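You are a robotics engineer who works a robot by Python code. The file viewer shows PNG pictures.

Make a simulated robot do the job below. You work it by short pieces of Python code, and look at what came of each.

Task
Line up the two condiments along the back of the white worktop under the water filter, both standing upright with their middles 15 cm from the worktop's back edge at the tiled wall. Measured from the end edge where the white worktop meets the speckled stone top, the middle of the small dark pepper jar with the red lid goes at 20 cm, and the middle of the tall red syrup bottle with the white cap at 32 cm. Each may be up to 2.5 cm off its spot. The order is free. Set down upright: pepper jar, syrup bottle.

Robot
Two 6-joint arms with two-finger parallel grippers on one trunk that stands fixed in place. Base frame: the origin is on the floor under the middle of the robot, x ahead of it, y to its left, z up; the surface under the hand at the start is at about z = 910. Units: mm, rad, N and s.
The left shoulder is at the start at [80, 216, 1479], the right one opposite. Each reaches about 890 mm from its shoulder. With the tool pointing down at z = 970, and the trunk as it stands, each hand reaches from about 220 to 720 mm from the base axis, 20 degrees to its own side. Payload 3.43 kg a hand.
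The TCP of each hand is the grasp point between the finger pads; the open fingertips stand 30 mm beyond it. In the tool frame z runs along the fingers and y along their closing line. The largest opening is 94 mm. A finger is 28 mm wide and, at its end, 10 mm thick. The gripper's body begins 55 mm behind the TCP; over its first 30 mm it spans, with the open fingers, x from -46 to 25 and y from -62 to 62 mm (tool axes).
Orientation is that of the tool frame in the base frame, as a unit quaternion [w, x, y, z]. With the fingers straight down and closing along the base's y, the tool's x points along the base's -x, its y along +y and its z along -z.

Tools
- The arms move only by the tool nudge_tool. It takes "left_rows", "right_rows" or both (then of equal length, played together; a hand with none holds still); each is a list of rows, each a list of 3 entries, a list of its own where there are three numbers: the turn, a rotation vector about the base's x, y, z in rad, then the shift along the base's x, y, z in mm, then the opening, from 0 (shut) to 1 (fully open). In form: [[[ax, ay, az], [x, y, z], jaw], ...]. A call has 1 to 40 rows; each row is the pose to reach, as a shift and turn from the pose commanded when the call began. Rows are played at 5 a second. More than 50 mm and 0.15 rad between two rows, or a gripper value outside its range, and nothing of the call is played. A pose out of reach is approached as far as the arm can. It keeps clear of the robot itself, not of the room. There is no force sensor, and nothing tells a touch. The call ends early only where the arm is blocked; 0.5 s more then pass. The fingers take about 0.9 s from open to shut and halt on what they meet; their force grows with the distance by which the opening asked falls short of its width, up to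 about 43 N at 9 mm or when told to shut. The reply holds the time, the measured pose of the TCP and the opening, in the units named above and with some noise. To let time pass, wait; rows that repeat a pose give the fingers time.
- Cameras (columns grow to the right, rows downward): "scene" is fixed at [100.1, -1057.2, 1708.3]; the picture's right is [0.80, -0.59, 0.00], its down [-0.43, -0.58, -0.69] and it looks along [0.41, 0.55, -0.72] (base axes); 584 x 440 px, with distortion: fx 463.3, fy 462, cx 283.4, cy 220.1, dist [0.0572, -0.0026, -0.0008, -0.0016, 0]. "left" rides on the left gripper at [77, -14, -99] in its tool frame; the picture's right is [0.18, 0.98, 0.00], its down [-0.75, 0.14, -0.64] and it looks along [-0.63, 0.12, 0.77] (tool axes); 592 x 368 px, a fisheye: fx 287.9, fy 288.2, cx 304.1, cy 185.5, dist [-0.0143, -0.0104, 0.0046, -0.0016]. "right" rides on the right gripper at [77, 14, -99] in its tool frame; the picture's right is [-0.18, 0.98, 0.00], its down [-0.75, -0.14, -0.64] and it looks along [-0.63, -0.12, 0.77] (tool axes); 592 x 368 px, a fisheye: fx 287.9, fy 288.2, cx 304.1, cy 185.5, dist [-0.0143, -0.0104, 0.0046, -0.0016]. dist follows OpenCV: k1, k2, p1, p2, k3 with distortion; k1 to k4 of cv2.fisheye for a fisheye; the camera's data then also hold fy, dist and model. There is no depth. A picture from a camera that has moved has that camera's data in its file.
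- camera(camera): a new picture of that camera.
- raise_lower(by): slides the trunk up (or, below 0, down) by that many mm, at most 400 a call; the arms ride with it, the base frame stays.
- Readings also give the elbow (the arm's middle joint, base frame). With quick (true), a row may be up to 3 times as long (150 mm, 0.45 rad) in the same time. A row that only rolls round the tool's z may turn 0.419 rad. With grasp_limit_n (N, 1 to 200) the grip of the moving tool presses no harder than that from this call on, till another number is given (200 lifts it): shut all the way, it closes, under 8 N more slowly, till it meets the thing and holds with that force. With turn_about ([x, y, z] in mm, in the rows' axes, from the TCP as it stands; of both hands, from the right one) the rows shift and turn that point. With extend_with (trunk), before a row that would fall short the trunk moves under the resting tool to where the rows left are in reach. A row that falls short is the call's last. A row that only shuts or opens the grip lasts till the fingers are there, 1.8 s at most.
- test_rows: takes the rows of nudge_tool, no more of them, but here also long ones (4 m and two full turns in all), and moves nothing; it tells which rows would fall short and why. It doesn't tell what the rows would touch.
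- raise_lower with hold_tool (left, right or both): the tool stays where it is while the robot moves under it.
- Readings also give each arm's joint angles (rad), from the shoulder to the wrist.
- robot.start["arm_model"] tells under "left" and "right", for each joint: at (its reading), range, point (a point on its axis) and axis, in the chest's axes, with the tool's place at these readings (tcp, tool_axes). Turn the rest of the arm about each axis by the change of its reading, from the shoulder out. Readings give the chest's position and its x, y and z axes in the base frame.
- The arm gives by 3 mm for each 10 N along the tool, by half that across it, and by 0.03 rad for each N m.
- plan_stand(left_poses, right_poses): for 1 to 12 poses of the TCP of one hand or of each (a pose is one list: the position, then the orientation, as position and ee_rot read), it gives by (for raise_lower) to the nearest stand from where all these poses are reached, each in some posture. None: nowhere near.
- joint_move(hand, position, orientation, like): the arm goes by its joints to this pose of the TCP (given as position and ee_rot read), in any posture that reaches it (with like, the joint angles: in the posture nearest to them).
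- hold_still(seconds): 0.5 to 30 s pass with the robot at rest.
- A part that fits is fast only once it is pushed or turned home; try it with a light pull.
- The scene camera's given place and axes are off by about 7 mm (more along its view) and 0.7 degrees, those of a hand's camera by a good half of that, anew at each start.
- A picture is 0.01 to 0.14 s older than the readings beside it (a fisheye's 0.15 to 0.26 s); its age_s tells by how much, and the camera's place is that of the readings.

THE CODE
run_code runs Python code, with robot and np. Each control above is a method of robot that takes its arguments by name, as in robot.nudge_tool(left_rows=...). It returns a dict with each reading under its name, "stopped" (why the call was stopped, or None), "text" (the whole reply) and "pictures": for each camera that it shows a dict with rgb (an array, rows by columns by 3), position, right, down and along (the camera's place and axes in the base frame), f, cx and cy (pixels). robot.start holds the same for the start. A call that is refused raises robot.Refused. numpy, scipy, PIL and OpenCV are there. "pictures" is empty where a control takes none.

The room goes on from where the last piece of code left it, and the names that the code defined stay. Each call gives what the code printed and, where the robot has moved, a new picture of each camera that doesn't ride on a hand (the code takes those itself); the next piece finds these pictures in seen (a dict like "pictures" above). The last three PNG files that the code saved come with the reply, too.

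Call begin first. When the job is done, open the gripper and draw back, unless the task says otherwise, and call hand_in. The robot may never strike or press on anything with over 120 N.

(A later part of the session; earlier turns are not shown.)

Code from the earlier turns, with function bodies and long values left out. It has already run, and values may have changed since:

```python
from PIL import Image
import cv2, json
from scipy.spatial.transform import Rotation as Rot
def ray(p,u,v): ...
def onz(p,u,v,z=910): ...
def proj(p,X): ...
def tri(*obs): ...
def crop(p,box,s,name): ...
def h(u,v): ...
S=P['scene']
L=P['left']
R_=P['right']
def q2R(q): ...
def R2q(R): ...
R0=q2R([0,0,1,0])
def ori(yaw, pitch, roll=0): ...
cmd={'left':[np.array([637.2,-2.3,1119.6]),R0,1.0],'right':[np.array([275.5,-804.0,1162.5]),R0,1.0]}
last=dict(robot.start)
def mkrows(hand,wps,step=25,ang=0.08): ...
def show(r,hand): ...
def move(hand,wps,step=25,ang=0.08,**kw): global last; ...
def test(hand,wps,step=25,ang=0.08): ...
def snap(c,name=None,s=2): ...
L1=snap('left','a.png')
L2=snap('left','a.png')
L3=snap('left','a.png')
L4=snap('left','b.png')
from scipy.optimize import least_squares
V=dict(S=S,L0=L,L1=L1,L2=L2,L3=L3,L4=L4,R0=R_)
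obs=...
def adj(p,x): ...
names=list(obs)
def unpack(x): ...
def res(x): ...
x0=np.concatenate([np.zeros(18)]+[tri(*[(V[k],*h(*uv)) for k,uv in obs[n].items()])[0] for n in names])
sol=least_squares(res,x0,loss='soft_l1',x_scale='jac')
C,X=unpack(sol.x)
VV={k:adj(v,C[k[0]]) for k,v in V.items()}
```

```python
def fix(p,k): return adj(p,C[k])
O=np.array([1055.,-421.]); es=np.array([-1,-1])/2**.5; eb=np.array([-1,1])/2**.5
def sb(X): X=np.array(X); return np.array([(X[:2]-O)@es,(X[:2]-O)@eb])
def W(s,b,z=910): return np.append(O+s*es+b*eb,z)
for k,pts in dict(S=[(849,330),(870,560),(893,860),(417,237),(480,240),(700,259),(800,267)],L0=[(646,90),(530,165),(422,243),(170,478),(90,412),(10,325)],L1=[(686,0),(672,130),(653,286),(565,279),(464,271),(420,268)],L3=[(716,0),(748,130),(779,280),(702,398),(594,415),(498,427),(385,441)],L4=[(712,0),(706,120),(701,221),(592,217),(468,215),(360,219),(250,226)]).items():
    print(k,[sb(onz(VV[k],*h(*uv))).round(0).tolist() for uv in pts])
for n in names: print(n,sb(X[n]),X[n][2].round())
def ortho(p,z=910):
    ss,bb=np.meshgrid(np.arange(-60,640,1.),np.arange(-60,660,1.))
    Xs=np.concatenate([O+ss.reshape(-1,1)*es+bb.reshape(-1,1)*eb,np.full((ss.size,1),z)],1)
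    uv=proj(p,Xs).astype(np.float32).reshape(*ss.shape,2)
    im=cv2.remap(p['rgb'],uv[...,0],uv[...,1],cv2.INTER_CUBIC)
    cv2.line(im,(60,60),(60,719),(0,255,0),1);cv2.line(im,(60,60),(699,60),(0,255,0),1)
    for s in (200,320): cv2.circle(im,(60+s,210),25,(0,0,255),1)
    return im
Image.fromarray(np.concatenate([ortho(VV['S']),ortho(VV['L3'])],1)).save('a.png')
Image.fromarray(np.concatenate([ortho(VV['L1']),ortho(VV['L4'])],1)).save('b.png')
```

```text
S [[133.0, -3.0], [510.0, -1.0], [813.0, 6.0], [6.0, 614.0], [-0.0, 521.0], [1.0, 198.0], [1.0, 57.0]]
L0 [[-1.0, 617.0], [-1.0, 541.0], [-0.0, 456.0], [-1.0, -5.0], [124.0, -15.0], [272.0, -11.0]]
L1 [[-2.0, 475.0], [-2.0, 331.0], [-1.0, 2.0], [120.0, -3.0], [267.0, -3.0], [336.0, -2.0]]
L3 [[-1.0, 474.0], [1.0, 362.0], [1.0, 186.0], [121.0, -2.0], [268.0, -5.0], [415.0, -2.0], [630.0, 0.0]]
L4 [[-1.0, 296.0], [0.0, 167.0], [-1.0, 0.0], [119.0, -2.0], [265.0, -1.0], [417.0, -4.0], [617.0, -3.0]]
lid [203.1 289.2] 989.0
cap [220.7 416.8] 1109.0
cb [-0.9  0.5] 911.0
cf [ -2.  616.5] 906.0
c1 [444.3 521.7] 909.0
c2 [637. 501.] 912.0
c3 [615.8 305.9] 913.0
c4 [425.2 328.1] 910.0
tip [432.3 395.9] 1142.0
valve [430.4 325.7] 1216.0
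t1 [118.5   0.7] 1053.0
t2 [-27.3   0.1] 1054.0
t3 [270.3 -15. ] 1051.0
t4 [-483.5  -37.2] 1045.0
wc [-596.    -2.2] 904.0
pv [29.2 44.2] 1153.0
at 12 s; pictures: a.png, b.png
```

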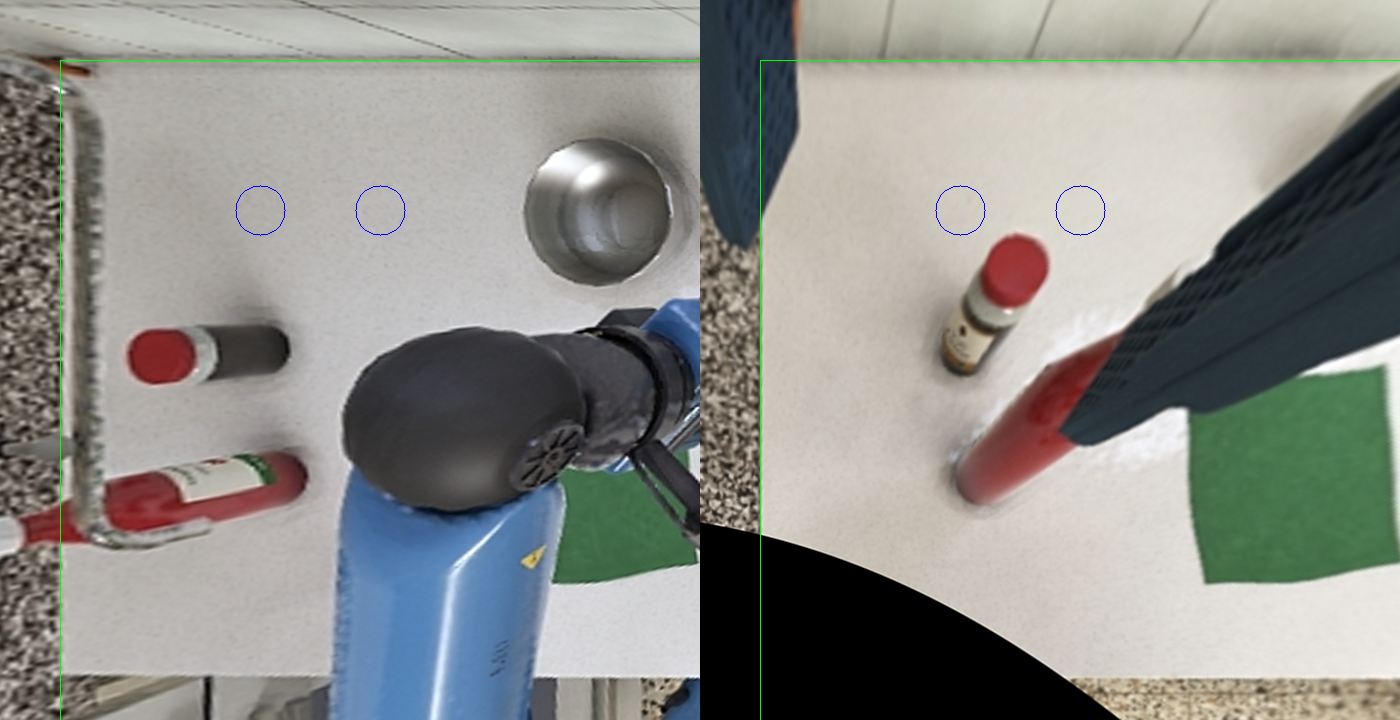

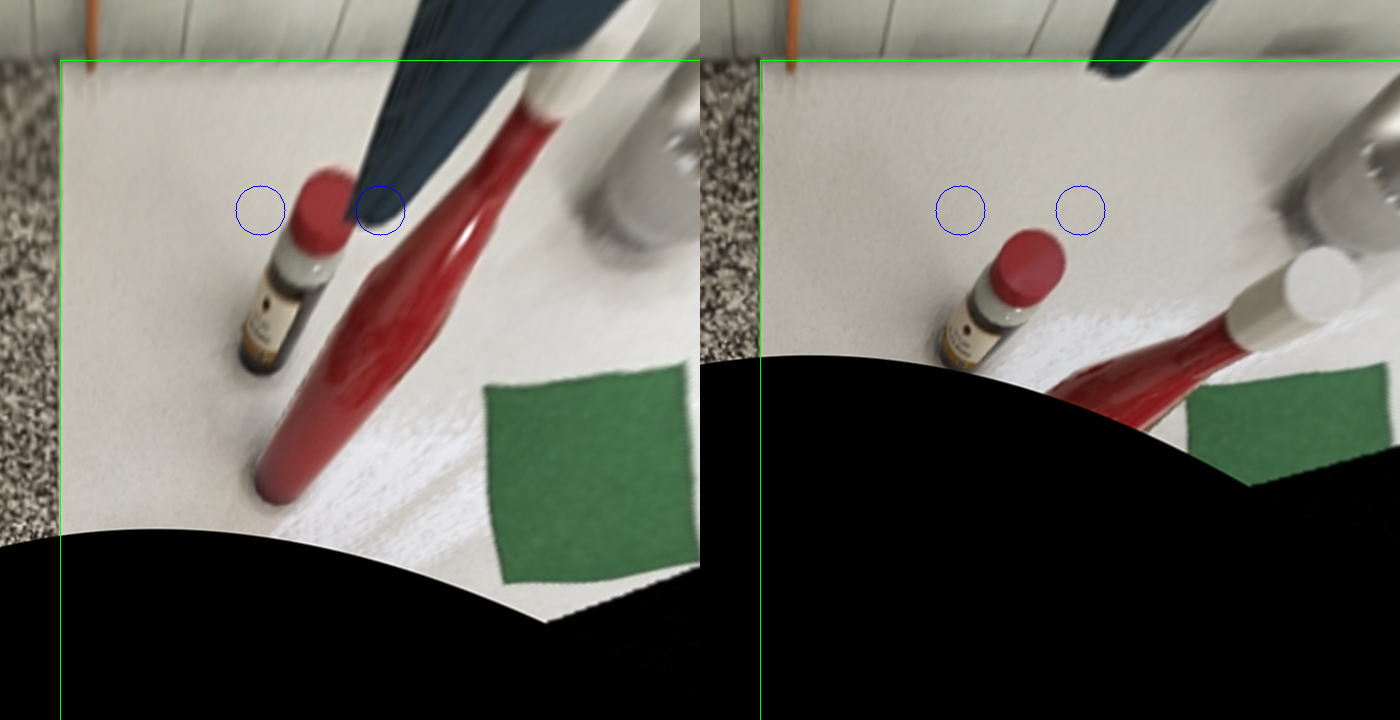

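```python
AM=robot.start['arm_model']
def fk(hand,q,cz):
    m=AM[hand]; Rr=Rot.identity(); t=np.zeros(3); pts=[]
    for i in range(7):
        p=np.array(m['point'][i]); pts.append(Rr.apply(p)+t)
        a=np.array(m['axis'][i])
        if np.linalg.norm(a)<.5: continue
        Ri=Rot.from_rotvec(a/np.linalg.norm(a)*(q[i]-m['at'][i]))
        t=t+Rr.apply(p-Ri.apply(p)); Rr=Rr*Ri
    off=np.array([0,-0.5,cz-0.5])
    return Rr.apply(m['tcp'])+t+off, Rr*R0, np.array(pts)+off
idx=[0,1,3,4,5,6]
def ik(hand,p,R,cz,q0):
    rg=np.array(AM[hand]['range'])[idx]
    def f(x):
        q=np.zeros(7);q[idx]=x; pp,RR,_=fk(hand,q,cz)
        return np.concatenate([pp-p,200*(RR*R.inv()).as_rotvec()])
    s=least_squares(f,np.clip(np.array(q0)[idx],rg[:,0]+1e-3,rg[:,1]-1e-3),bounds=(rg[:,0],rg[:,1]))
    q=np.zeros(7);q[idx]=s.x; return q,np.linalg.norm(s.fun)
def seg(a,b,n=15): return np.linspace(a,b,n)
spout=np.concatenate([seg(W(432,396,1140),W(432,396,1205),8),seg(W(432,396,1205),W(432,100,1205),30),seg(W(430,326,1218),W(355,326,1220),8),seg(W(432,100,1205),W(432,100,1450),10)])
def spheres(hand,q,cz):
    p,R,pts=fk(hand,q,cz); T=lambda *v:p+R.apply(v)
    sg=1 if hand=='right' else -1
    out={'upper':(seg(pts[1],pts[3]),58),'fore':(np.concatenate([seg(pts[3],pts[4],5),seg(pts[4],pts[5])]),42),'wrist':(seg(pts[5],T(0,0,-110),5),45),
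     'body':(np.concatenate([seg(T(-10,-40,-80),T(-10,40,-80),5)]),36),'cam':(seg(T(30,0,-130),T(85,14*sg,-108),5),24),
     'fing':(np.concatenate([seg(T(0,52,-55),T(0,52,20),6),seg(T(0,-52,-55),T(0,-52,20),6)]),14)}
    return out
def clear(hand,q,cz,obst):
    sp=spheres(hand,q,cz); o={}
    for n,(pts,r) in obst.items():
        o[n]=min((round(np.linalg.norm(P_[:,None]-pts[None],axis=2).min()-rr-r),k) for k,(P_,rr) in sp.items())
    best=(999,'')
    for k,(P_,rr) in sp.items():
        for x in P_:
            b=sb(x)[1]; d=np.hypot(max(0,b-620),max(0,x[2]-910))-rr
            best=min(best,(round(d),k))
    o['top']=best
    return o
def plan(hand,start,wps,cz,q0,obst,n=4):
    p,R=start; q=q0
    for w in wps:
        p1,R1=np.array(w[0],float),w[1]; rv=(R1*R.inv()).as_rotvec(); worst={};emax=0
        for t in np.linspace(0,1,n+1)[1:]:
            q,e=ik(hand,p+(p1-p)*t,Rot.from_rotvec(rv*t)*R,cz,q); emax=max(e,emax)
            for k,v in clear(hand,q,cz,obst).items(): worst[k]=min(worst.get(k,(9999,'')),v)
        print(p1,'e',round(emax,1),'q',q.round(2).tolist(),worst); p,R=p1,R1
    return q
print(fk('left',last['left_joint angles'],1479.2)[0],last['left_position'])
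col=lambda s,b,hh,r:(seg(W(s,b,910+r),W(s,b,910+hh-r/2),8),r)
ob={'spout':(spout,7),'jar':col(203,289,79,24)}
qr=np.array(last['right_joint angles'])
for cz in (1330,1280):
  for pit in (20,30):
    print(cz,pit)
    Rg=ori(-15,pit); Rp=ori(-55,pit)
    g=W(221,417,990)
    q=plan('right',(g,Rg),[(g-90*np.append(Rg.apply([0,0,1])[:2],0),Rg),(g,Rg),(W(310,400,1010),ori(-45,pit)),(W(320,290,1010),Rp),(W(320,150,1010),Rp),(W(320,150,990),Rp)],cz,[0,0,0,1.5,0,-1,0],ob)
```

```text
[ 738.9 -140.3 1200.3] [739.9, -140.0, 1199.0]
1330 20
[ 522.2 -260.5  990. ] e 0.0 q [-0.02, -0.24, 0.0, 2.22, -0.37, -0.8, 0.36] {'spout': (148, 'body'), 'jar': (84, 'fing'), 'top': (13, 'cam')}
[ 603.9 -282.4  990. ] e 0.0 q [0.05, -0.01, 0.0, 1.99, -0.28, -0.79, 0.28] {'spout': (148, 'body'), 'jar': (63, 'fing'), 'top': (13, 'cam')}
[ 553.  -357.4 1010. ] e 0.0 q [0.02, 0.0, 0.0, 2.04, -0.82, -1.11, 0.76] {'spout': (102, 'body'), 'jar': (72, 'fing'), 'top': (18, 'cam')}
[ 623.7 -442.2 1010. ] e 0.0 q [0.16, 0.27, 0.0, 1.7, -0.87, -1.08, 0.85] {'spout': (83, 'body'), 'jar': (33, 'fing'), 'top': (33, 'cam')}
[ 722.7 -541.2 1010. ] e 0.0 q [0.3, 0.62, 0.0, 1.15, -0.87, -0.84, 0.93] {'spout': (82, 'fore'), 'jar': (34, 'cam'), 'top': (33, 'cam')}
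[ 722.7 -541.2  990. ] e 0.0 q [0.3, 0.61, 0.0, 1.09, -0.92, -0.81, 0.99] {'spout': (85, 'fore'), 'jar': (34, 'cam'), 'top': (13, 'cam')}
1330 30
[ 528.6 -262.2  990. ] e 0.0 q [0.0, -0.15, 0.0, 2.24, -0.26, -1.08, 0.26] {'spout': (141, 'body'), 'jar': (84, 'fing'), 'top': (36, 'cam')}
[ 603.9 -282.4  990. ] e 0.0 q [0.06, 0.06, 0.0, 2.02, -0.2, -1.05, 0.21] {'spout': (141, 'body'), 'jar': (65, 'fing'), 'top': (36, 'cam')}
[ 553.  -357.4 1010. ] e 0.0 q [0.05, 0.07, 0.0, 2.08, -0.65, -1.3, 0.63] {'spout': (91, 'body'), 'jar': (73, 'fing'), 'top': (41, 'cam')}
[ 623.7 -442.2 1010. ] e 0.0 q [0.18, 0.33, 0.0, 1.73, -0.7, -1.25, 0.72] {'spout': (74, 'body'), 'jar': (31, 'fing'), 'top': (56, 'cam')}
[ 722.7 -541.2 1010. ] e 0.0 q [0.32, 0.67, 0.0, 1.16, -0.67, -0.99, 0.76] {'spout': (64, 'fore'), 'jar': (33, 'cam'), 'top': (56, 'cam')}
[ 722.7 -541.2  990. ] e 0.0 q [0.32, 0.66, 0.0, 1.11, -0.69, -0.95, 0.8] {'spout': (65, 'fore'), 'jar': (32, 'cam'), 'top': (36, 'cam')}
1280 20
[ 522.2 -260.5  990. ] e 0.0 q [-0.02, -0.18, 0.0, 2.33, -0.32, -0.97, 0.29] {'spout': (148, 'body'), 'jar': (84, 'fing'), 'top': (13, 'cam')}
[ 603.9 -282.4  990. ] e 0.0 q [0.05, 0.04, 0.0, 2.1, -0.25, -0.94, 0.22] {'spout': (148, 'body'), 'jar': (63, 'fing'), 'top': (13, 'cam')}
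[ 553.  -357.4 1010. ] e 0.0 q [0.02, 0.06, 0.0, 2.15, -0.77, -1.23, 0.64] {'spout': (102, 'body'), 'jar': (72, 'fing'), 'top': (18, 'cam')}
[ 623.7 -442.2 1010. ] e 0.0 q [0.16, 0.32, 0.0, 1.8, -0.82, -1.18, 0.73] {'spout': (83, 'body'), 'jar': (33, 'fing'), 'top': (17, 'fore')}
[ 722.7 -541.2 1010. ] e 0.0 q [0.3, 0.64, 0.0, 1.26, -0.79, -0.94, 0.8] {'spout': (91, 'fore'), 'jar': (34, 'cam'), 'top': (19, 'fore')}
[ 722.7 -541.2  990. ] e 0.0 q [0.3, 0.63, 0.0, 1.22, -0.82, -0.9, 0.85] {'spout': (94, 'fore'), 'jar': (34, 'cam'), 'top': (13, 'cam')}
1280 30
[ 528.6 -262.2  990. ] e 0.0 q [0.0, -0.07, 0.0, 2.34, -0.24, -1.25, 0.21] {'spout': (141, 'body'), 'jar': (84, 'fing'), 'top': (36, 'cam')}
[ 603.9 -282.4  990. ] e 0.0 q [0.06, 0.12, 0.0, 2.12, -0.19, -1.21, 0.17] {'spout': (141, 'body'), 'jar': (65, 'fing'), 'top': (36, 'cam')}
[ 553.  -357.4 1010. ] e 0.0 q [0.05, 0.14, 0.0, 2.17, -0.63, -1.43, 0.53] {'spout': (91, 'body'), 'jar': (73, 'fing'), 'top': (41, 'cam')}
[ 623.7 -442.2 1010. ] e 0.0 q [0.18, 0.38, 0.0, 1.81, -0.67, -1.36, 0.62] {'spout': (74, 'body'), 'jar': (31, 'fing'), 'top': (28, 'fore')}
[ 722.7 -541.2 1010. ] e 0.0 q [0.32, 0.7, 0.0, 1.26, -0.62, -1.1, 0.67] {'spout': (72, 'fore'), 'jar': (33, 'cam'), 'top': (22, 'upper')}
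[ 722.7 -541.2  990. ] e 0.0 q [0.32, 0.69, 0.0, 1.22, -0.64, -1.06, 0.7] {'spout': (74, 'fore'), 'jar': (32, 'cam'), 'top': (36, 'cam')}
at 12 s; pictures: none, as the robot has not moved
```

```python
def pol(a,r,z): return np.array([80+r*np.cos(np.radians(a)),-216+r*np.sin(np.radians(a)),z])
ob={'spout':(spout,7),'jar':col(203,289,79,24),'bottle':col(221,417,199,28)}
wps=[(pol(-72,500,1140),ori(-40,80)),(pol(-68,370,1090),ori(-62,65)),(pol(-48,350,1080),ori(-48,65)),(pol(-28,350,1080),ori(-28,65)),(pol(-8,360,1080),ori(-12,60))]
q=plan('right',cmd['right'][:2],wps,1479,qr,ob)
test('right',wps,step=30,ang=0.1)
print('jar')
ob2={'spout':(spout,7),'bottle':col(320,150,199,28)}
for cz in (1330,1300):
  for pit in (35,40):
    Rg=ori(-40,pit); Rp=ori(-50,pit); g=W(203,289,958)
    plan('right',(g,Rg),[(g-90*np.append(Rg.apply([0,0,1])[:2],0),Rg),(g,Rg),(W(200,150,975),Rp),(W(200,150,958),Rp)],cz,[0,0,0,1.5,0,-1,0],ob2)
```

```text
[ 234.5 -691.5 1140. ] e 17.7 q [1.3, 0.44, 0.0, 1.79, 0.11, -2.01, -0.54] {'spout': (245, 'upper'), 'jar': (506, 'fing'), 'bottle': (406, 'upper'), 'top': (186, 'fing')}
[ 218.6 -559.1 1090. ] e 8.5 q [1.22, -0.08, 0.0, 2.29, 0.06, -1.78, -0.11] {'spout': (195, 'body'), 'jar': (446, 'fing'), 'bottle': (374, 'body'), 'top': (148, 'fing')}
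[ 314.2 -476.1 1080. ] e 0.0 q [0.84, -0.15, 0.0, 2.33, -0.0, -1.74, 0.0] {'spout': (100, 'body'), 'jar': (331, 'fing'), 'bottle': (254, 'fing'), 'top': (138, 'fing')}
[ 389.  -380.3 1080. ] e 0.0 q [0.49, -0.15, 0.0, 2.33, -0.0, -1.74, 0.0] {'spout': (84, 'body'), 'jar': (261, 'fing'), 'bottle': (150, 'fing'), 'top': (138, 'fing')}
[ 436.5 -266.1 1080. ] e 0.0 q [0.11, -0.18, 0.0, 2.33, -0.05, -1.63, 0.08] {'spout': (86, 'body'), 'jar': (250, 'fing'), 'bottle': (118, 'fing'), 'top': (138, 'fing')}
right hand would fall short: row 3, 4, 5, 6, 7, 8, 9, 10, 11, 12 (row 3: joint 5 at its end (1 is at the shoulder); short by 15.0 mm and 0.07 rad; another posture of the arm reaches the last pose; with extend_with the robot looks for a place from which the rows are in reach)
jar
[ 650.6 -312.8  958. ] e 0.0 q [-0.03, 0.28, 0.0, 1.68, -0.62, -1.21, 0.72] {'spout': (177, 'body'), 'bottle': (109, 'fing'), 'top': (16, 'cam')}
[ 707.1 -360.2  958. ] e 0.0 q [0.07, 0.43, 0.0, 1.44, -0.57, -1.09, 0.68] {'spout': (172, 'fore'), 'bottle': (94, 'fing'), 'top': (16, 'cam')}
[ 807.5 -456.4  975. ] e 0.0 q [0.18, 0.94, 0.0, 0.58, -0.77, -0.85, 1.02] {'spout': (113, 'fore'), 'bottle': (26, 'fing'), 'top': (21, 'cam')}
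[ 807.5 -456.4  958. ] e 0.0 q [0.18, 0.97, 0.0, 0.45, -0.83, -0.79, 1.1] {'spout': (113, 'fore'), 'bottle': (26, 'fing'), 'top': (16, 'cam')}
[ 654.3 -315.9  958. ] e 0.0 q [-0.0, 0.32, 0.0, 1.66, -0.54, -1.29, 0.66] {'spout': (170, 'fore'), 'bottle': (109, 'fing'), 'top': (21, 'fing')}
[ 707.1 -360.2  958. ] e 0.0 q [0.09, 0.47, 0.0, 1.43, -0.5, -1.17, 0.63] {'spout': (163, 'fore'), 'bottle': (95, 'fing'), 'top': (21, 'fing')}
[ 807.5 -456.4  975. ] e 0.0 q [0.19, 0.99, 0.0, 0.52, -0.67, -0.89, 0.95] {'spout': (106, 'fore'), 'bottle': (26, 'fing'), 'top': (25, 'fing')}
[ 807.5 -456.4  958. ] e 0.0 q [0.19, 1.04, 0.0, 0.37, -0.73, -0.81, 1.04] {'spout': (105, 'fore'), 'bottle': (26, 'fing'), 'top': (21, 'fing')}
[ 650.6 -312.8  958. ] e 0.0 q [-0.03, 0.3, 0.0, 1.74, -0.6, -1.28, 0.66] {'spout': (177, 'body'), 'bottle': (109, 'fing'), 'top': (16, 'cam')}
[ 707.1 -360.2  958. ] e 0.0 q [0.07, 0.45, 0.0, 1.5, -0.55, -1.16, 0.63] {'spout': (174, 'fore'), 'bottle': (94, 'fing'), 'top': (16, 'cam')}
[ 807.5 -456.4  975. ] e 0.0 q [0.18, 0.92, 0.0, 0.71, -0.71, -0.94, 0.91] {'spout': (120, 'fore'), 'bottle': (26, 'fing'), 'top': (21, 'cam')}
[ 807.5 -456.4  958. ] e 0.0 q [0.18, 0.93, 0.0, 0.64, -0.74, -0.89, 0.97] {'spout': (120, 'fore'), 'bottle': (26, 'fing'), 'top': (16, 'cam')}
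[ 654.3 -315.9  958. ] e 0.0 q [-0.0, 0.34, 0.0, 1.72, -0.53, -1.36, 0.62] {'spout': (172, 'fore'), 'bottle': (109, 'fing'), 'top': (21, 'fing')}
[ 707.1 -360.2  958. ] e 0.0 q [0.09, 0.49, 0.0, 1.49, -0.48, -1.25, 0.59] {'spout': (166, 'fore'), 'bottle': (95, 'fing'), 'top': (21, 'fing')}
[ 807.5 -456.4  975. ] e 0.0 q [0.19, 0.96, 0.0, 0.67, -0.62, -0.99, 0.86] {'spout': (111, 'fore'), 'bottle': (26, 'fing'), 'top': (25, 'fing')}
[ 807.5 -456.4  958. ] e 0.0 q [0.19, 0.97, 0.0, 0.59, -0.65, -0.93, 0.9] {'spout': (111, 'fore'), 'bottle': (26, 'fing'), 'top': (21, 'fing')}
at 12 s; pictures: scene
```

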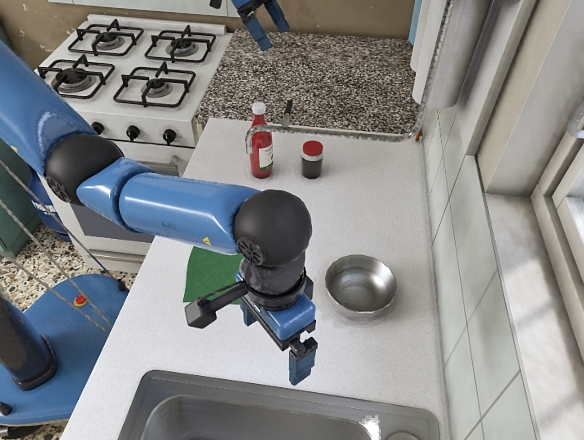

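```python
wps1=[(pol(-71,605,1120),ori(-40,86)),(pol(-70,510,1090),ori(-66,68)),(pol(-66,370,1075),ori(-66,60))]
wps2=[(pol(-48,350,1070),ori(-48,60)),(pol(-28,350,1070),ori(-28,60)),(pol(-8,360,1070),ori(-12,55))]
q=plan('right',cmd['right'][:2],wps1+wps2,1479,qr,ob)
r=test('right',wps1+wps2,step=30,ang=0.1)
if 'every row' in r['text']:
    move('right',wps1,step=20,ang=0.06)
```

```text
[ 277. -788. 1120.] e 0.0 q [1.25, 0.78, 0.0, 1.14, 0.04, -1.87, -0.54] {'spout': (241, 'upper'), 'jar': (530, 'fing'), 'bottle': (418, 'upper'), 'top': (176, 'fing')}
[ 254.4 -695.2 1090. ] e 0.0 q [1.23, 0.3, 0.0, 1.82, 0.03, -1.74, -0.07] {'spout': (241, 'body'), 'jar': (485, 'fing'), 'bottle': (397, 'upper'), 'top': (147, 'fing')}
[ 230.5 -554.  1075. ] e 0.0 q [1.15, -0.16, 0.0, 2.29, -0.0, -1.61, 0.0] {'spout': (181, 'body'), 'jar': (431, 'fing'), 'bottle': (356, 'body'), 'top': (134, 'fing')}
[ 314.2 -476.1 1070. ] e 0.0 q [0.84, -0.22, 0.0, 2.33, -0.0, -1.58, 0.0] {'spout': (105, 'body'), 'jar': (329, 'fing'), 'bottle': (254, 'fing'), 'top': (129, 'fing')}
[ 389.  -380.3 1070. ] e 0.0 q [0.49, -0.22, 0.0, 2.33, -0.0, -1.58, 0.0] {'spout': (91, 'body'), 'jar': (257, 'fing'), 'bottle': (148, 'fing'), 'top': (129, 'fing')}
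[ 436.5 -266.1 1070. ] e 0.0 q [0.11, -0.25, 0.0, 2.32, -0.06, -1.46, 0.09] {'spout': (92, 'body'), 'jar': (246, 'fing'), 'bottle': (116, 'fing'), 'top': (129, 'fing')}
every row is in reach
right pos [231.0, -553.1, 1074.5] err [ 0.5  0.9 -0.5] angerr(deg) [-0.1  0.  -0.2] gap 94.0 q [1.152, -0.161, 0.0, 2.292, -0.002, -1.606, 0.003] elbow [73.4, -196.4, 1116.1] chest [-0.8, -0.7, 1479.2] stopped None
at 19 s; pictures: scene
```

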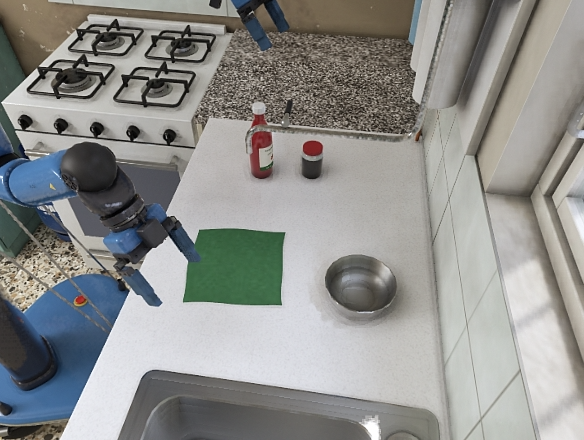

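```python
move('right',wps2,step=20,ang=0.06)
robot.hold_still(seconds=0.5)
R1=snap('right','a.png')
print(robot.test_rows(left_rows=mkrows('left',[([720,-40,1200],ori(-85,70))])[0])['text'])
for cz in (1479,1320):
    for p_,R__ in [([720,-40,1200],ori(-85,60)),([760,-100,1130],ori(-90,60)),([740,-140,1200],ori(-60,55))]:
        q,e=ik('left',np.array(p_),R__,cz,last['left_joint angles']); print(cz,p_,round(e,1),q.round(2).tolist(),fk('left',q,cz)[2][3])
```

```text
right pos [435.8, -266.3, 1067.6] err [-0.7 -0.2 -2.4] angerr(deg) [ 0.2  0.1 -0.2] gap 94.0 q [0.106, -0.253, 0.0, 2.32, -0.058, -1.463, 0.094] elbow [26.5, -208.8, 1118.0] chest [-0.9, -0.4, 1479.2] stopped None
every row is in reach
1479 [720, -40, 1200] 0.0 [-0.24, 1.05, 0.0, 0.78, 0.49, -1.64, -1.16] [ 403.6  136.8 1331.7]
1479 [760, -100, 1130] 35.9 [-0.31, 1.22, 0.0, 0.22, 0.51, -1.18, -1.36] [ 415.9  107.5 1389.4]
1479 [740, -140, 1200] 0.0 [-0.4, 1.06, 0.0, 0.73, 0.37, -1.3, -0.66] [ 388.1   85.4 1335. ]
1320 [720, -40, 1200] 0.0 [-0.24, 1.27, 0.0, 0.83, 0.52, -1.88, -1.03] [ 426.8  131.1 1248.4]
1320 [760, -100, 1130] 20.4 [-0.31, 1.45, 0.0, 0.22, 0.49, -1.43, -1.26] [ 427.   105.9 1312.1]
1320 [740, -140, 1200] 0.0 [-0.4, 1.27, 0.0, 0.81, 0.35, -1.57, -0.56] [ 408.5   76.8 1246.8]
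at 24 s; pictures: scene, a.png
```

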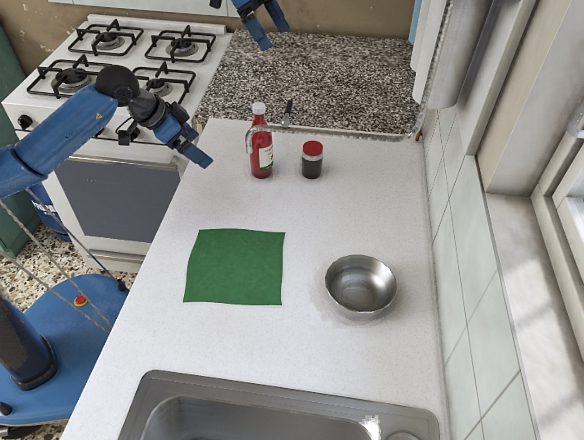

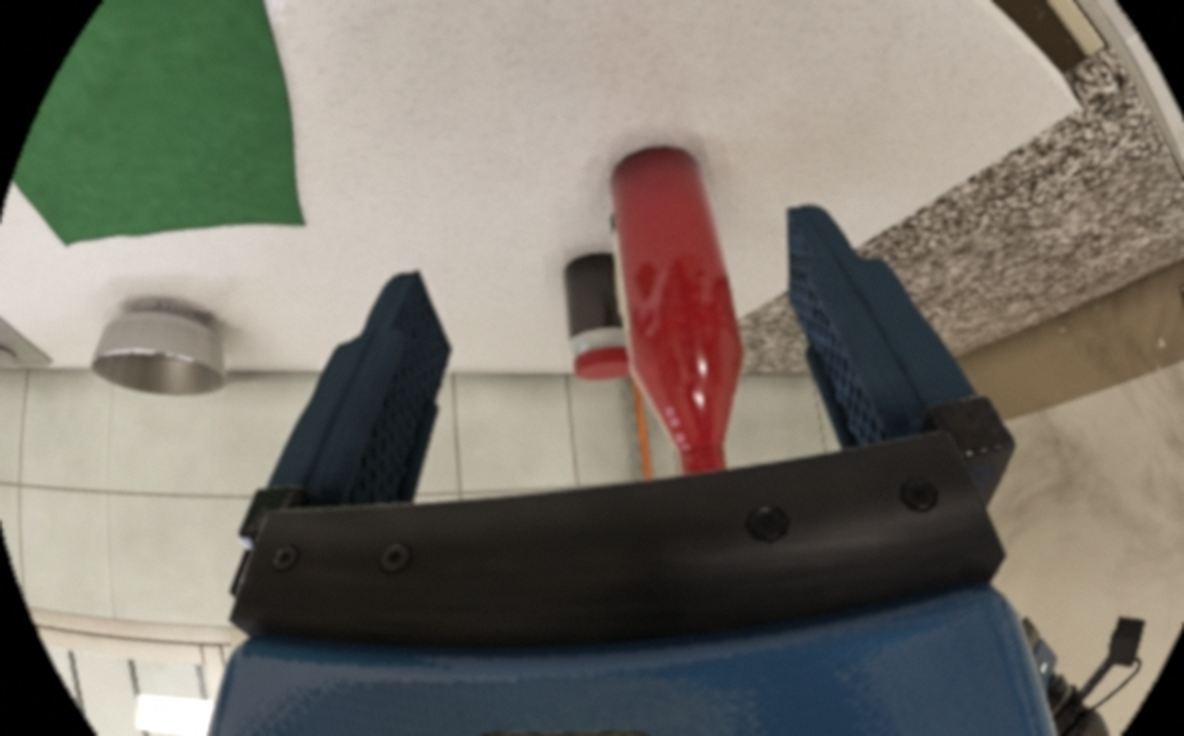

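```python
def overlay(p,items,s=3,box=None):
    im=cv2.resize(p['rgb'],None,fx=s,fy=s,interpolation=cv2.INTER_CUBIC)
    a=np.linspace(0,2*np.pi,48); al=[]
    for c,prof in items:
        for hh,r in prof:
            uv=(proj(p,np.stack([c[0]+r*np.cos(a),c[1]+r*np.sin(a),np.full_like(a,c[2]+hh)],1))+.5)*s-.5
            cv2.polylines(im,[(uv*8).astype(np.int32)],True,(0,255,0),1,cv2.LINE_AA,3); al.append(uv)
    al=np.concatenate(al); c=(al.min(0)+al.max(0))/2
    return np.array(Image.fromarray(im).crop((int(c[0]-250),int(c[1]-330),int(c[0]+250),int(c[1]+330))))
BP=[(2,26),(60,27),(120,27),(180,14),(199,14)]; JP=[(1,22),(55,23),(79,22)]
it=[(W(221,417),BP),(W(203,289),JP)]
Image.fromarray(np.concatenate([overlay(fix(R1,'R'),it),overlay(VV['L1'],it),overlay(VV['S'],it,6)],1)).save('a.png')
Rg=ori(-12,22)
wps=[([505,-261,1030],Rg)]
for cz in (1479,1330): plan('right',cmd['right'][:2] if cz>1400 else wps[0],wps,cz,last['right_joint angles'],ob)
```

```text
Traceback (most recent call last):
  File "code14", line 13, in <module>
    Image.fromarray(np.concatenate([overlay(fix(R1,'R'),it),overlay(VV['L1'],it),overlay(VV['S'],it,6)],1)).save('a.png')
                    ~~~~~~~~~~~~~~^^^^^^^^^^^^^^^^^^^^^^^^^^^^^^^^^^^^^^^^^^^^^^^^^^^^^^^^^^^^^^^^^^^^^^^^
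ValueError: all the input array dimensions except for the concatenation axis must match exactly, but along dimension 0, the array at index 0 has size 660 and the array at index 1 has size 659
at 24 s; pictures: none, as the robot has not moved
```

```python
def overlay(p,items,s=3):
    im=cv2.resize(p['rgb'],None,fx=s,fy=s,interpolation=cv2.INTER_CUBIC)
    a=np.linspace(0,2*np.pi,48); al=[]
    for c,prof in items:
        for hh,r in prof:
            uv=(proj(p,np.stack([c[0]+r*np.cos(a),c[1]+r*np.sin(a),np.full_like(a,c[2]+hh)],1))+.5)*s-.5
            cv2.polylines(im,[(uv*8).astype(np.int32)],True,(0,255,0),1,cv2.LINE_AA,3); al.append(uv)
    al=np.concatenate(al); c=((al.min(0)+al.max(0))/2).astype(int)
    return np.array(Image.fromarray(im).crop((c[0]-250,c[1]-330,c[0]+250,c[1]+330)))
Image.fromarray(np.concatenate([overlay(fix(R1,'R'),it),overlay(VV['L1'],it),overlay(VV['S'],it,6)],1)).save('a.png')
Rg=ori(-12,22)
wps=[(np.array([505,-261,1030.]),Rg)]
for cz in (1479,1330): plan('right',cmd['right'][:2] if cz>1400 else wps[0],wps,cz,last['right_joint angles'],ob)
```

```text
[ 505. -261. 1030.] e 0.0 q [0.02, -0.32, 0.0, 1.96, -0.38, -0.48, 0.41] {'spout': (126, 'body'), 'jar': (167, 'fing'), 'bottle': (56, 'fing'), 'top': (58, 'cam')}
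[ 505. -261. 1030.] e 0.0 q [0.02, -0.24, 0.0, 2.37, -0.21, -0.96, 0.19] {'spout': (138, 'body'), 'jar': (167, 'fing'), 'bottle': (56, 'fing'), 'top': (58, 'cam')}
at 24 s; pictures: a.png
```

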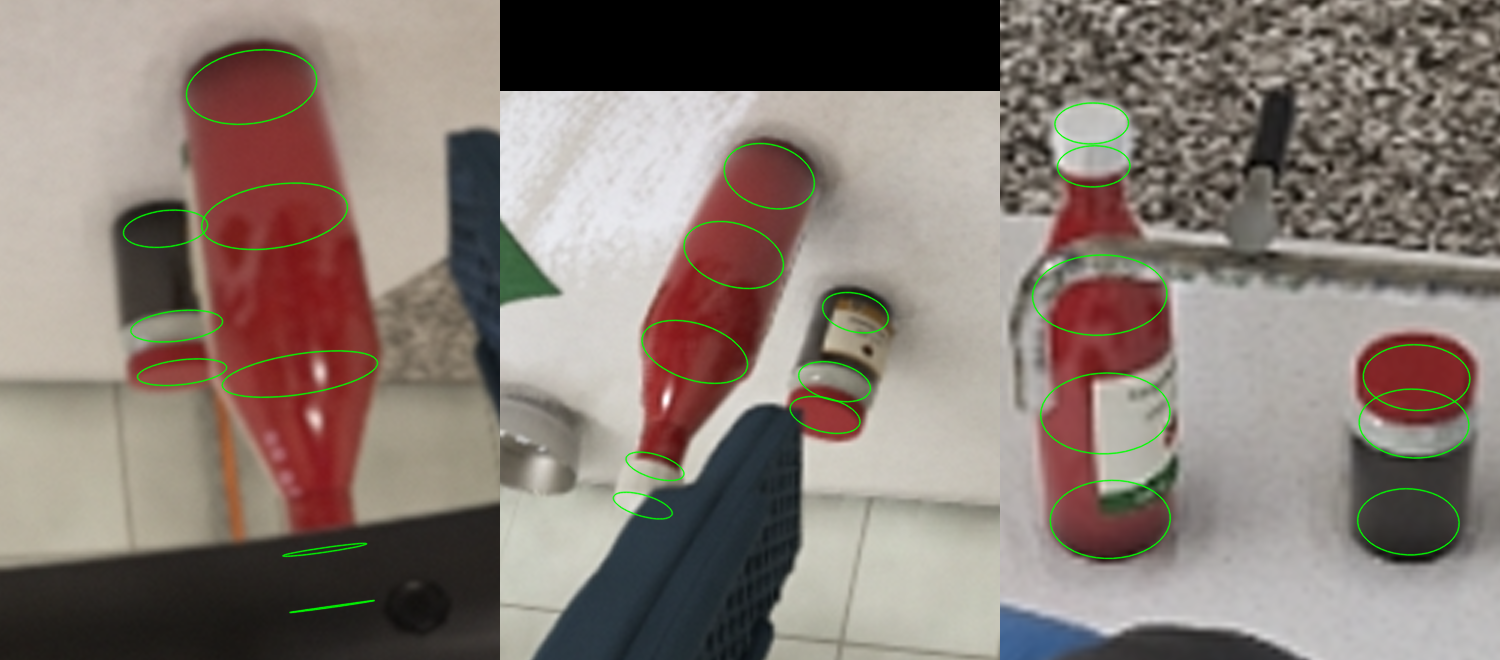

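```python
move('right',wps,step=15,ang=0.05)
move('left',[([720,-50,1190],ori(-85,60))])
r=robot.raise_lower(by=-150,hold_tool='both'); last=r
show(r,'right');show(r,'left')
R2=snap('right','a.png'); L5=snap('left','b.png')
```

```text
right pos [506.6, -261.5, 1030.1] err [ 1.6 -0.5  0.1] angerr(deg) [ 0.2 -0.  -0.2] gap 94.0 q [0.026, -0.323, 0.0, 1.958, -0.375, -0.482, 0.408] elbow [-1.1, -214.8, 1124.2] chest [-0.8, -0.4, 1479.2] stopped None
left pos [720.5, -49.2, 1188.3] err [ 0.5  0.8 -1.7] angerr(deg) [-0.2 -0.1 -0.3] gap 93.8 q [-0.251, 1.056, 0.0, 0.738, 0.496, -1.599, -1.173] elbow [403.3, 129.7, 1333.9] chest [-1.0, -0.2, 1479.2] stopped None
right pos [506.4, -261.6, 1030.5] err [ 1.4 -0.6  0.5] angerr(deg) [ 0.1  0.1 -0.1] gap 94.0 q [0.026, -0.239, 0.0, 2.367, -0.208, -0.96, 0.19] elbow [28.1, -212.5, 968.6] chest [0.9, -0.3, 1331.2] stopped None
left pos [720.8, -49.1, 1188.4] err [ 0.8  0.9 -1.6] angerr(deg) [-0.1 -0.1 -0.1] gap 93.8 q [-0.251, 1.237, 0.0, 0.829, 0.515, -1.838, -1.038] elbow [421.0, 125.2, 1249.8] chest [0.9, -0.3, 1331.2] stopped None
at 31 s; pictures: scene, a.png, b.png
```

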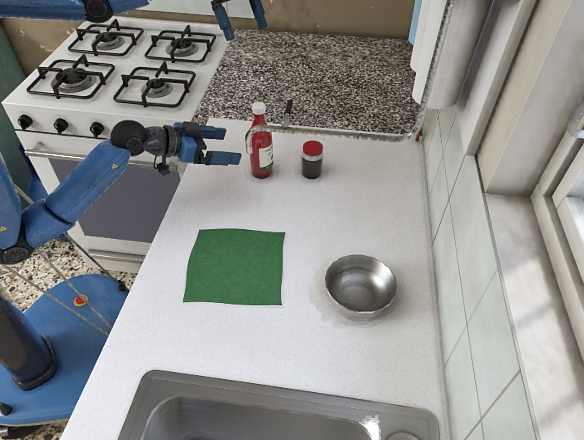

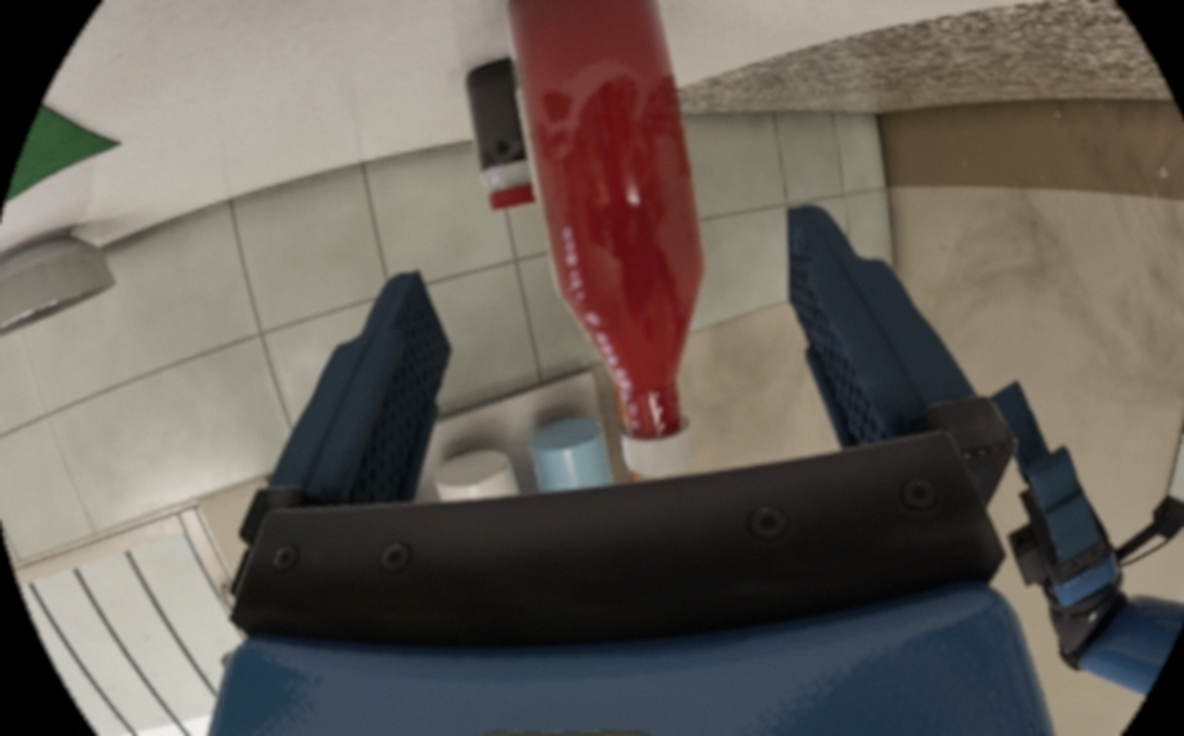

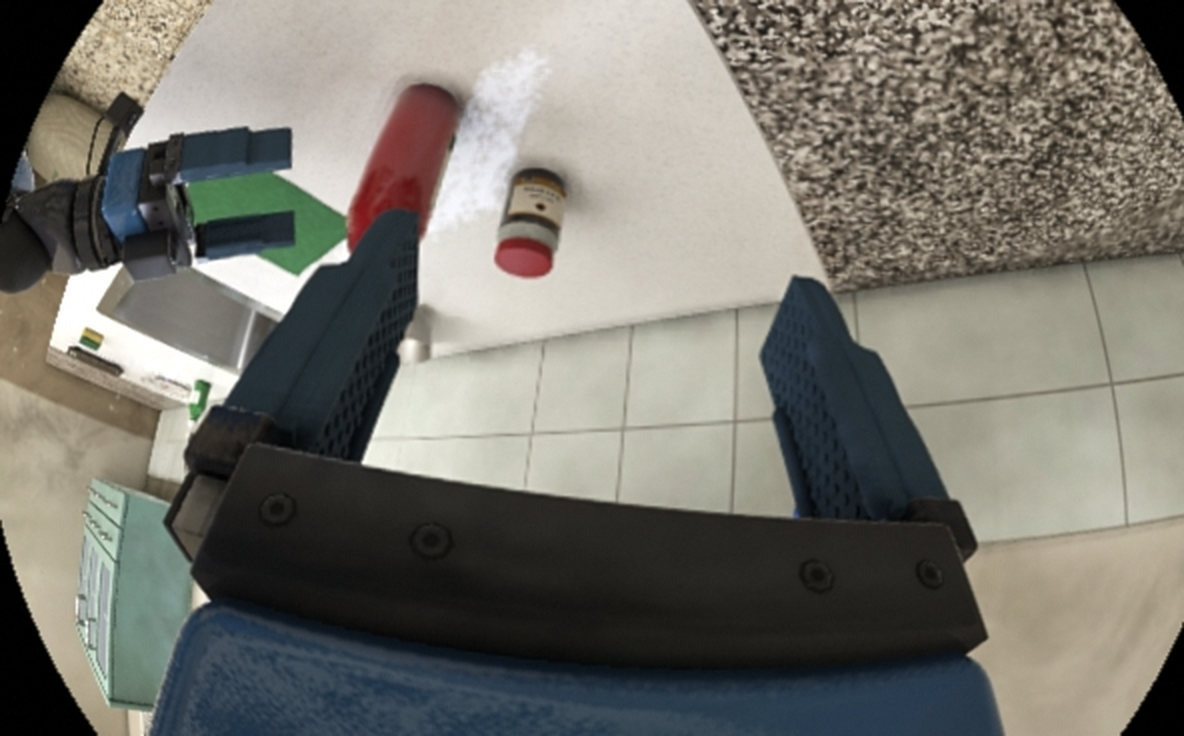

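```python
G=np.array([603.,-282.5,1002]); fw=np.array([np.cos(np.radians(-12)),np.sin(np.radians(-12)),0])
move('right',[(G-70*fw,Rg),(G-35*fw,Rg)],step=10)
robot.hold_still(seconds=0.5)
R3=snap('right'); L6=snap('left')
BP=[(2,28),(60,29),(120,29),(180,15),(199,15)]; JP=[(1,24),(55,25),(82,24)]
it=[(W(221,417),BP)]
Image.fromarray(overlay(fix(R3,'R'),it,2)).save('a.png')
crop(L6,(0,0,300,200),4,'b.png')
```

```text
right pos [569.3, -276.3, 1000.6] err [ 0.5 -1.1 -1.4] angerr(deg) [ 0.1  0.1 -0.1] gap 94.0 q [0.068, -0.091, 0.0, 2.135, -0.173, -0.867, 0.168] elbow [84.3, -216.1, 966.7] chest [1.0, -0.4, 1331.1] stopped None
at 34 s; pictures: scene, a.png, b.png
```

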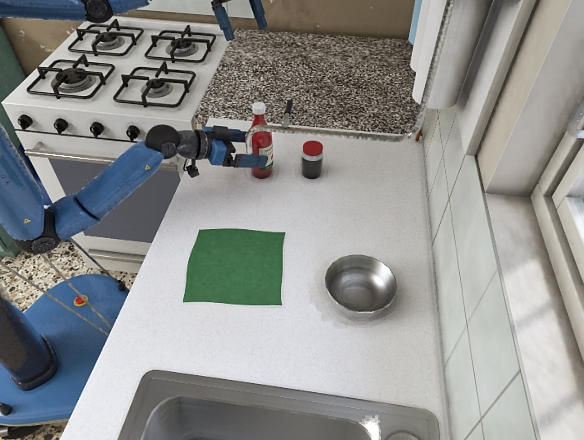

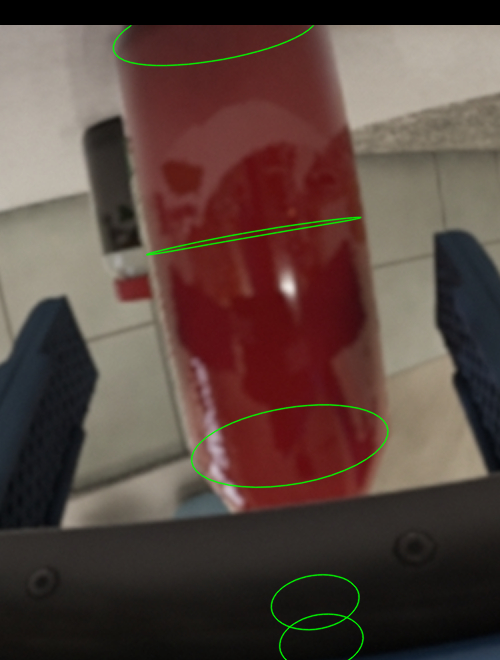

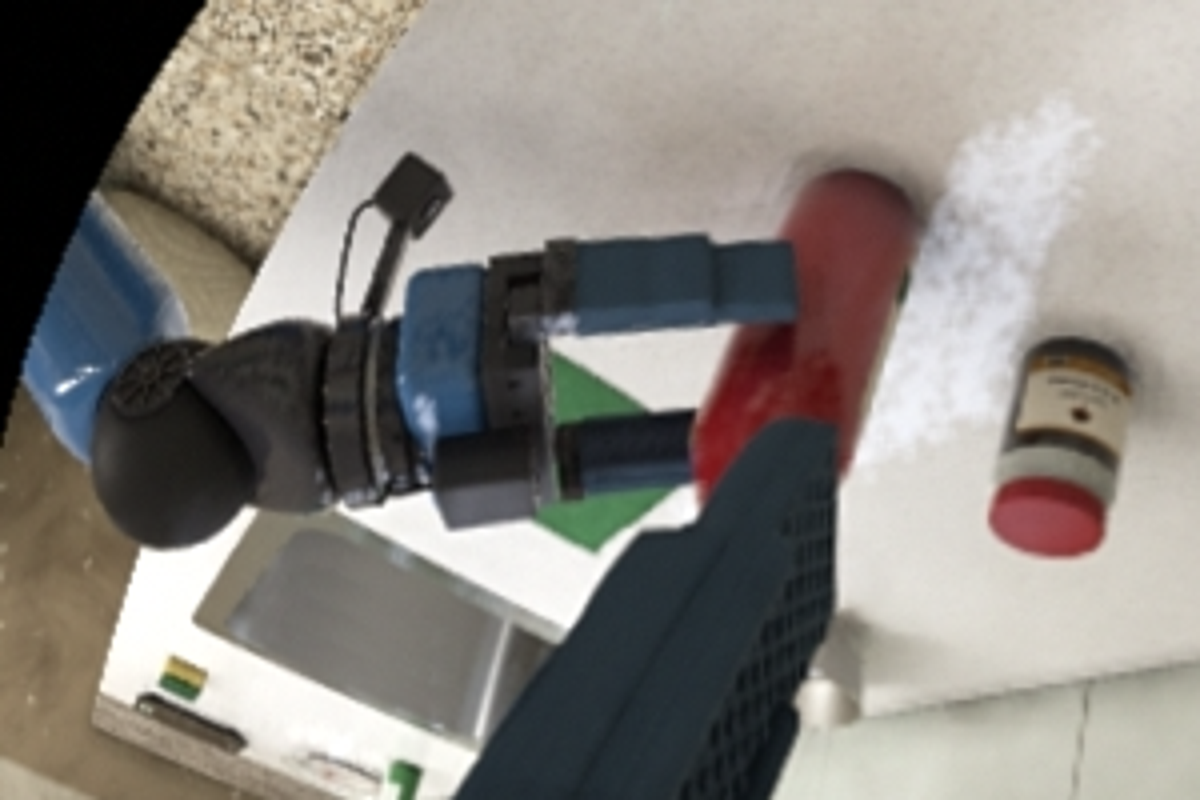

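```python
move('right',[(G-3*fw,Rg)],step=8)
move('right',[(None,None,0.72)])
move('right',[(None,None,0.0),(None,None,0.0),(None,None,0.0)],grasp_limit_n=30)
r=robot.hold_still(seconds=0.5); show(r,'right')
R4=snap('right','a.png'); L7=snap('left'); crop(L7,(0,0,300,200),4,'b.png')
```

```text
right pos [601.1, -282.3, 1001.6] err [ 1.  -0.4 -0.4] angerr(deg) [ 0.   0.1 -0.3] gap 94.0 q [0.082, -0.005, 0.0, 2.046, -0.157, -0.864, 0.152] elbow [114.4, -215.2, 968.9] chest [0.9, -0.3, 1331.2] stopped None
right pos [601.4, -282.3, 1001.3] err [ 1.3 -0.4 -0.7] angerr(deg) [ 0.   0.1 -0.3] gap 68.1 q [0.082, -0.003, 0.0, 2.044, -0.157, -0.864, 0.152] elbow [114.4, -215.2, 968.9] chest [0.9, -0.3, 1331.2] stopped None
right pos [600.6, -282.5, 1001.2] err [ 0.5 -0.6 -0.8] angerr(deg) [-0.1  0.1  0. ] gap 63.3 q [0.082, -0.005, 0.0, 2.046, -0.157, -0.864, 0.15] elbow [111.2, -218.9, 967.8] chest [0.8, -0.3, 1331.2] stopped None
right pos [600.6, -282.5, 1001.2] err [ 0.5 -0.6 -0.8] angerr(deg) [-0.1  0.1  0. ] gap 63.3 q [0.082, -0.005, 0.0, 2.046, -0.157, -0.864, 0.148] elbow [116.3, -217.9, 972.0] chest [0.8, -0.3, 1331.2] stopped None
at 38 s; pictures: scene, a.png, b.png
```

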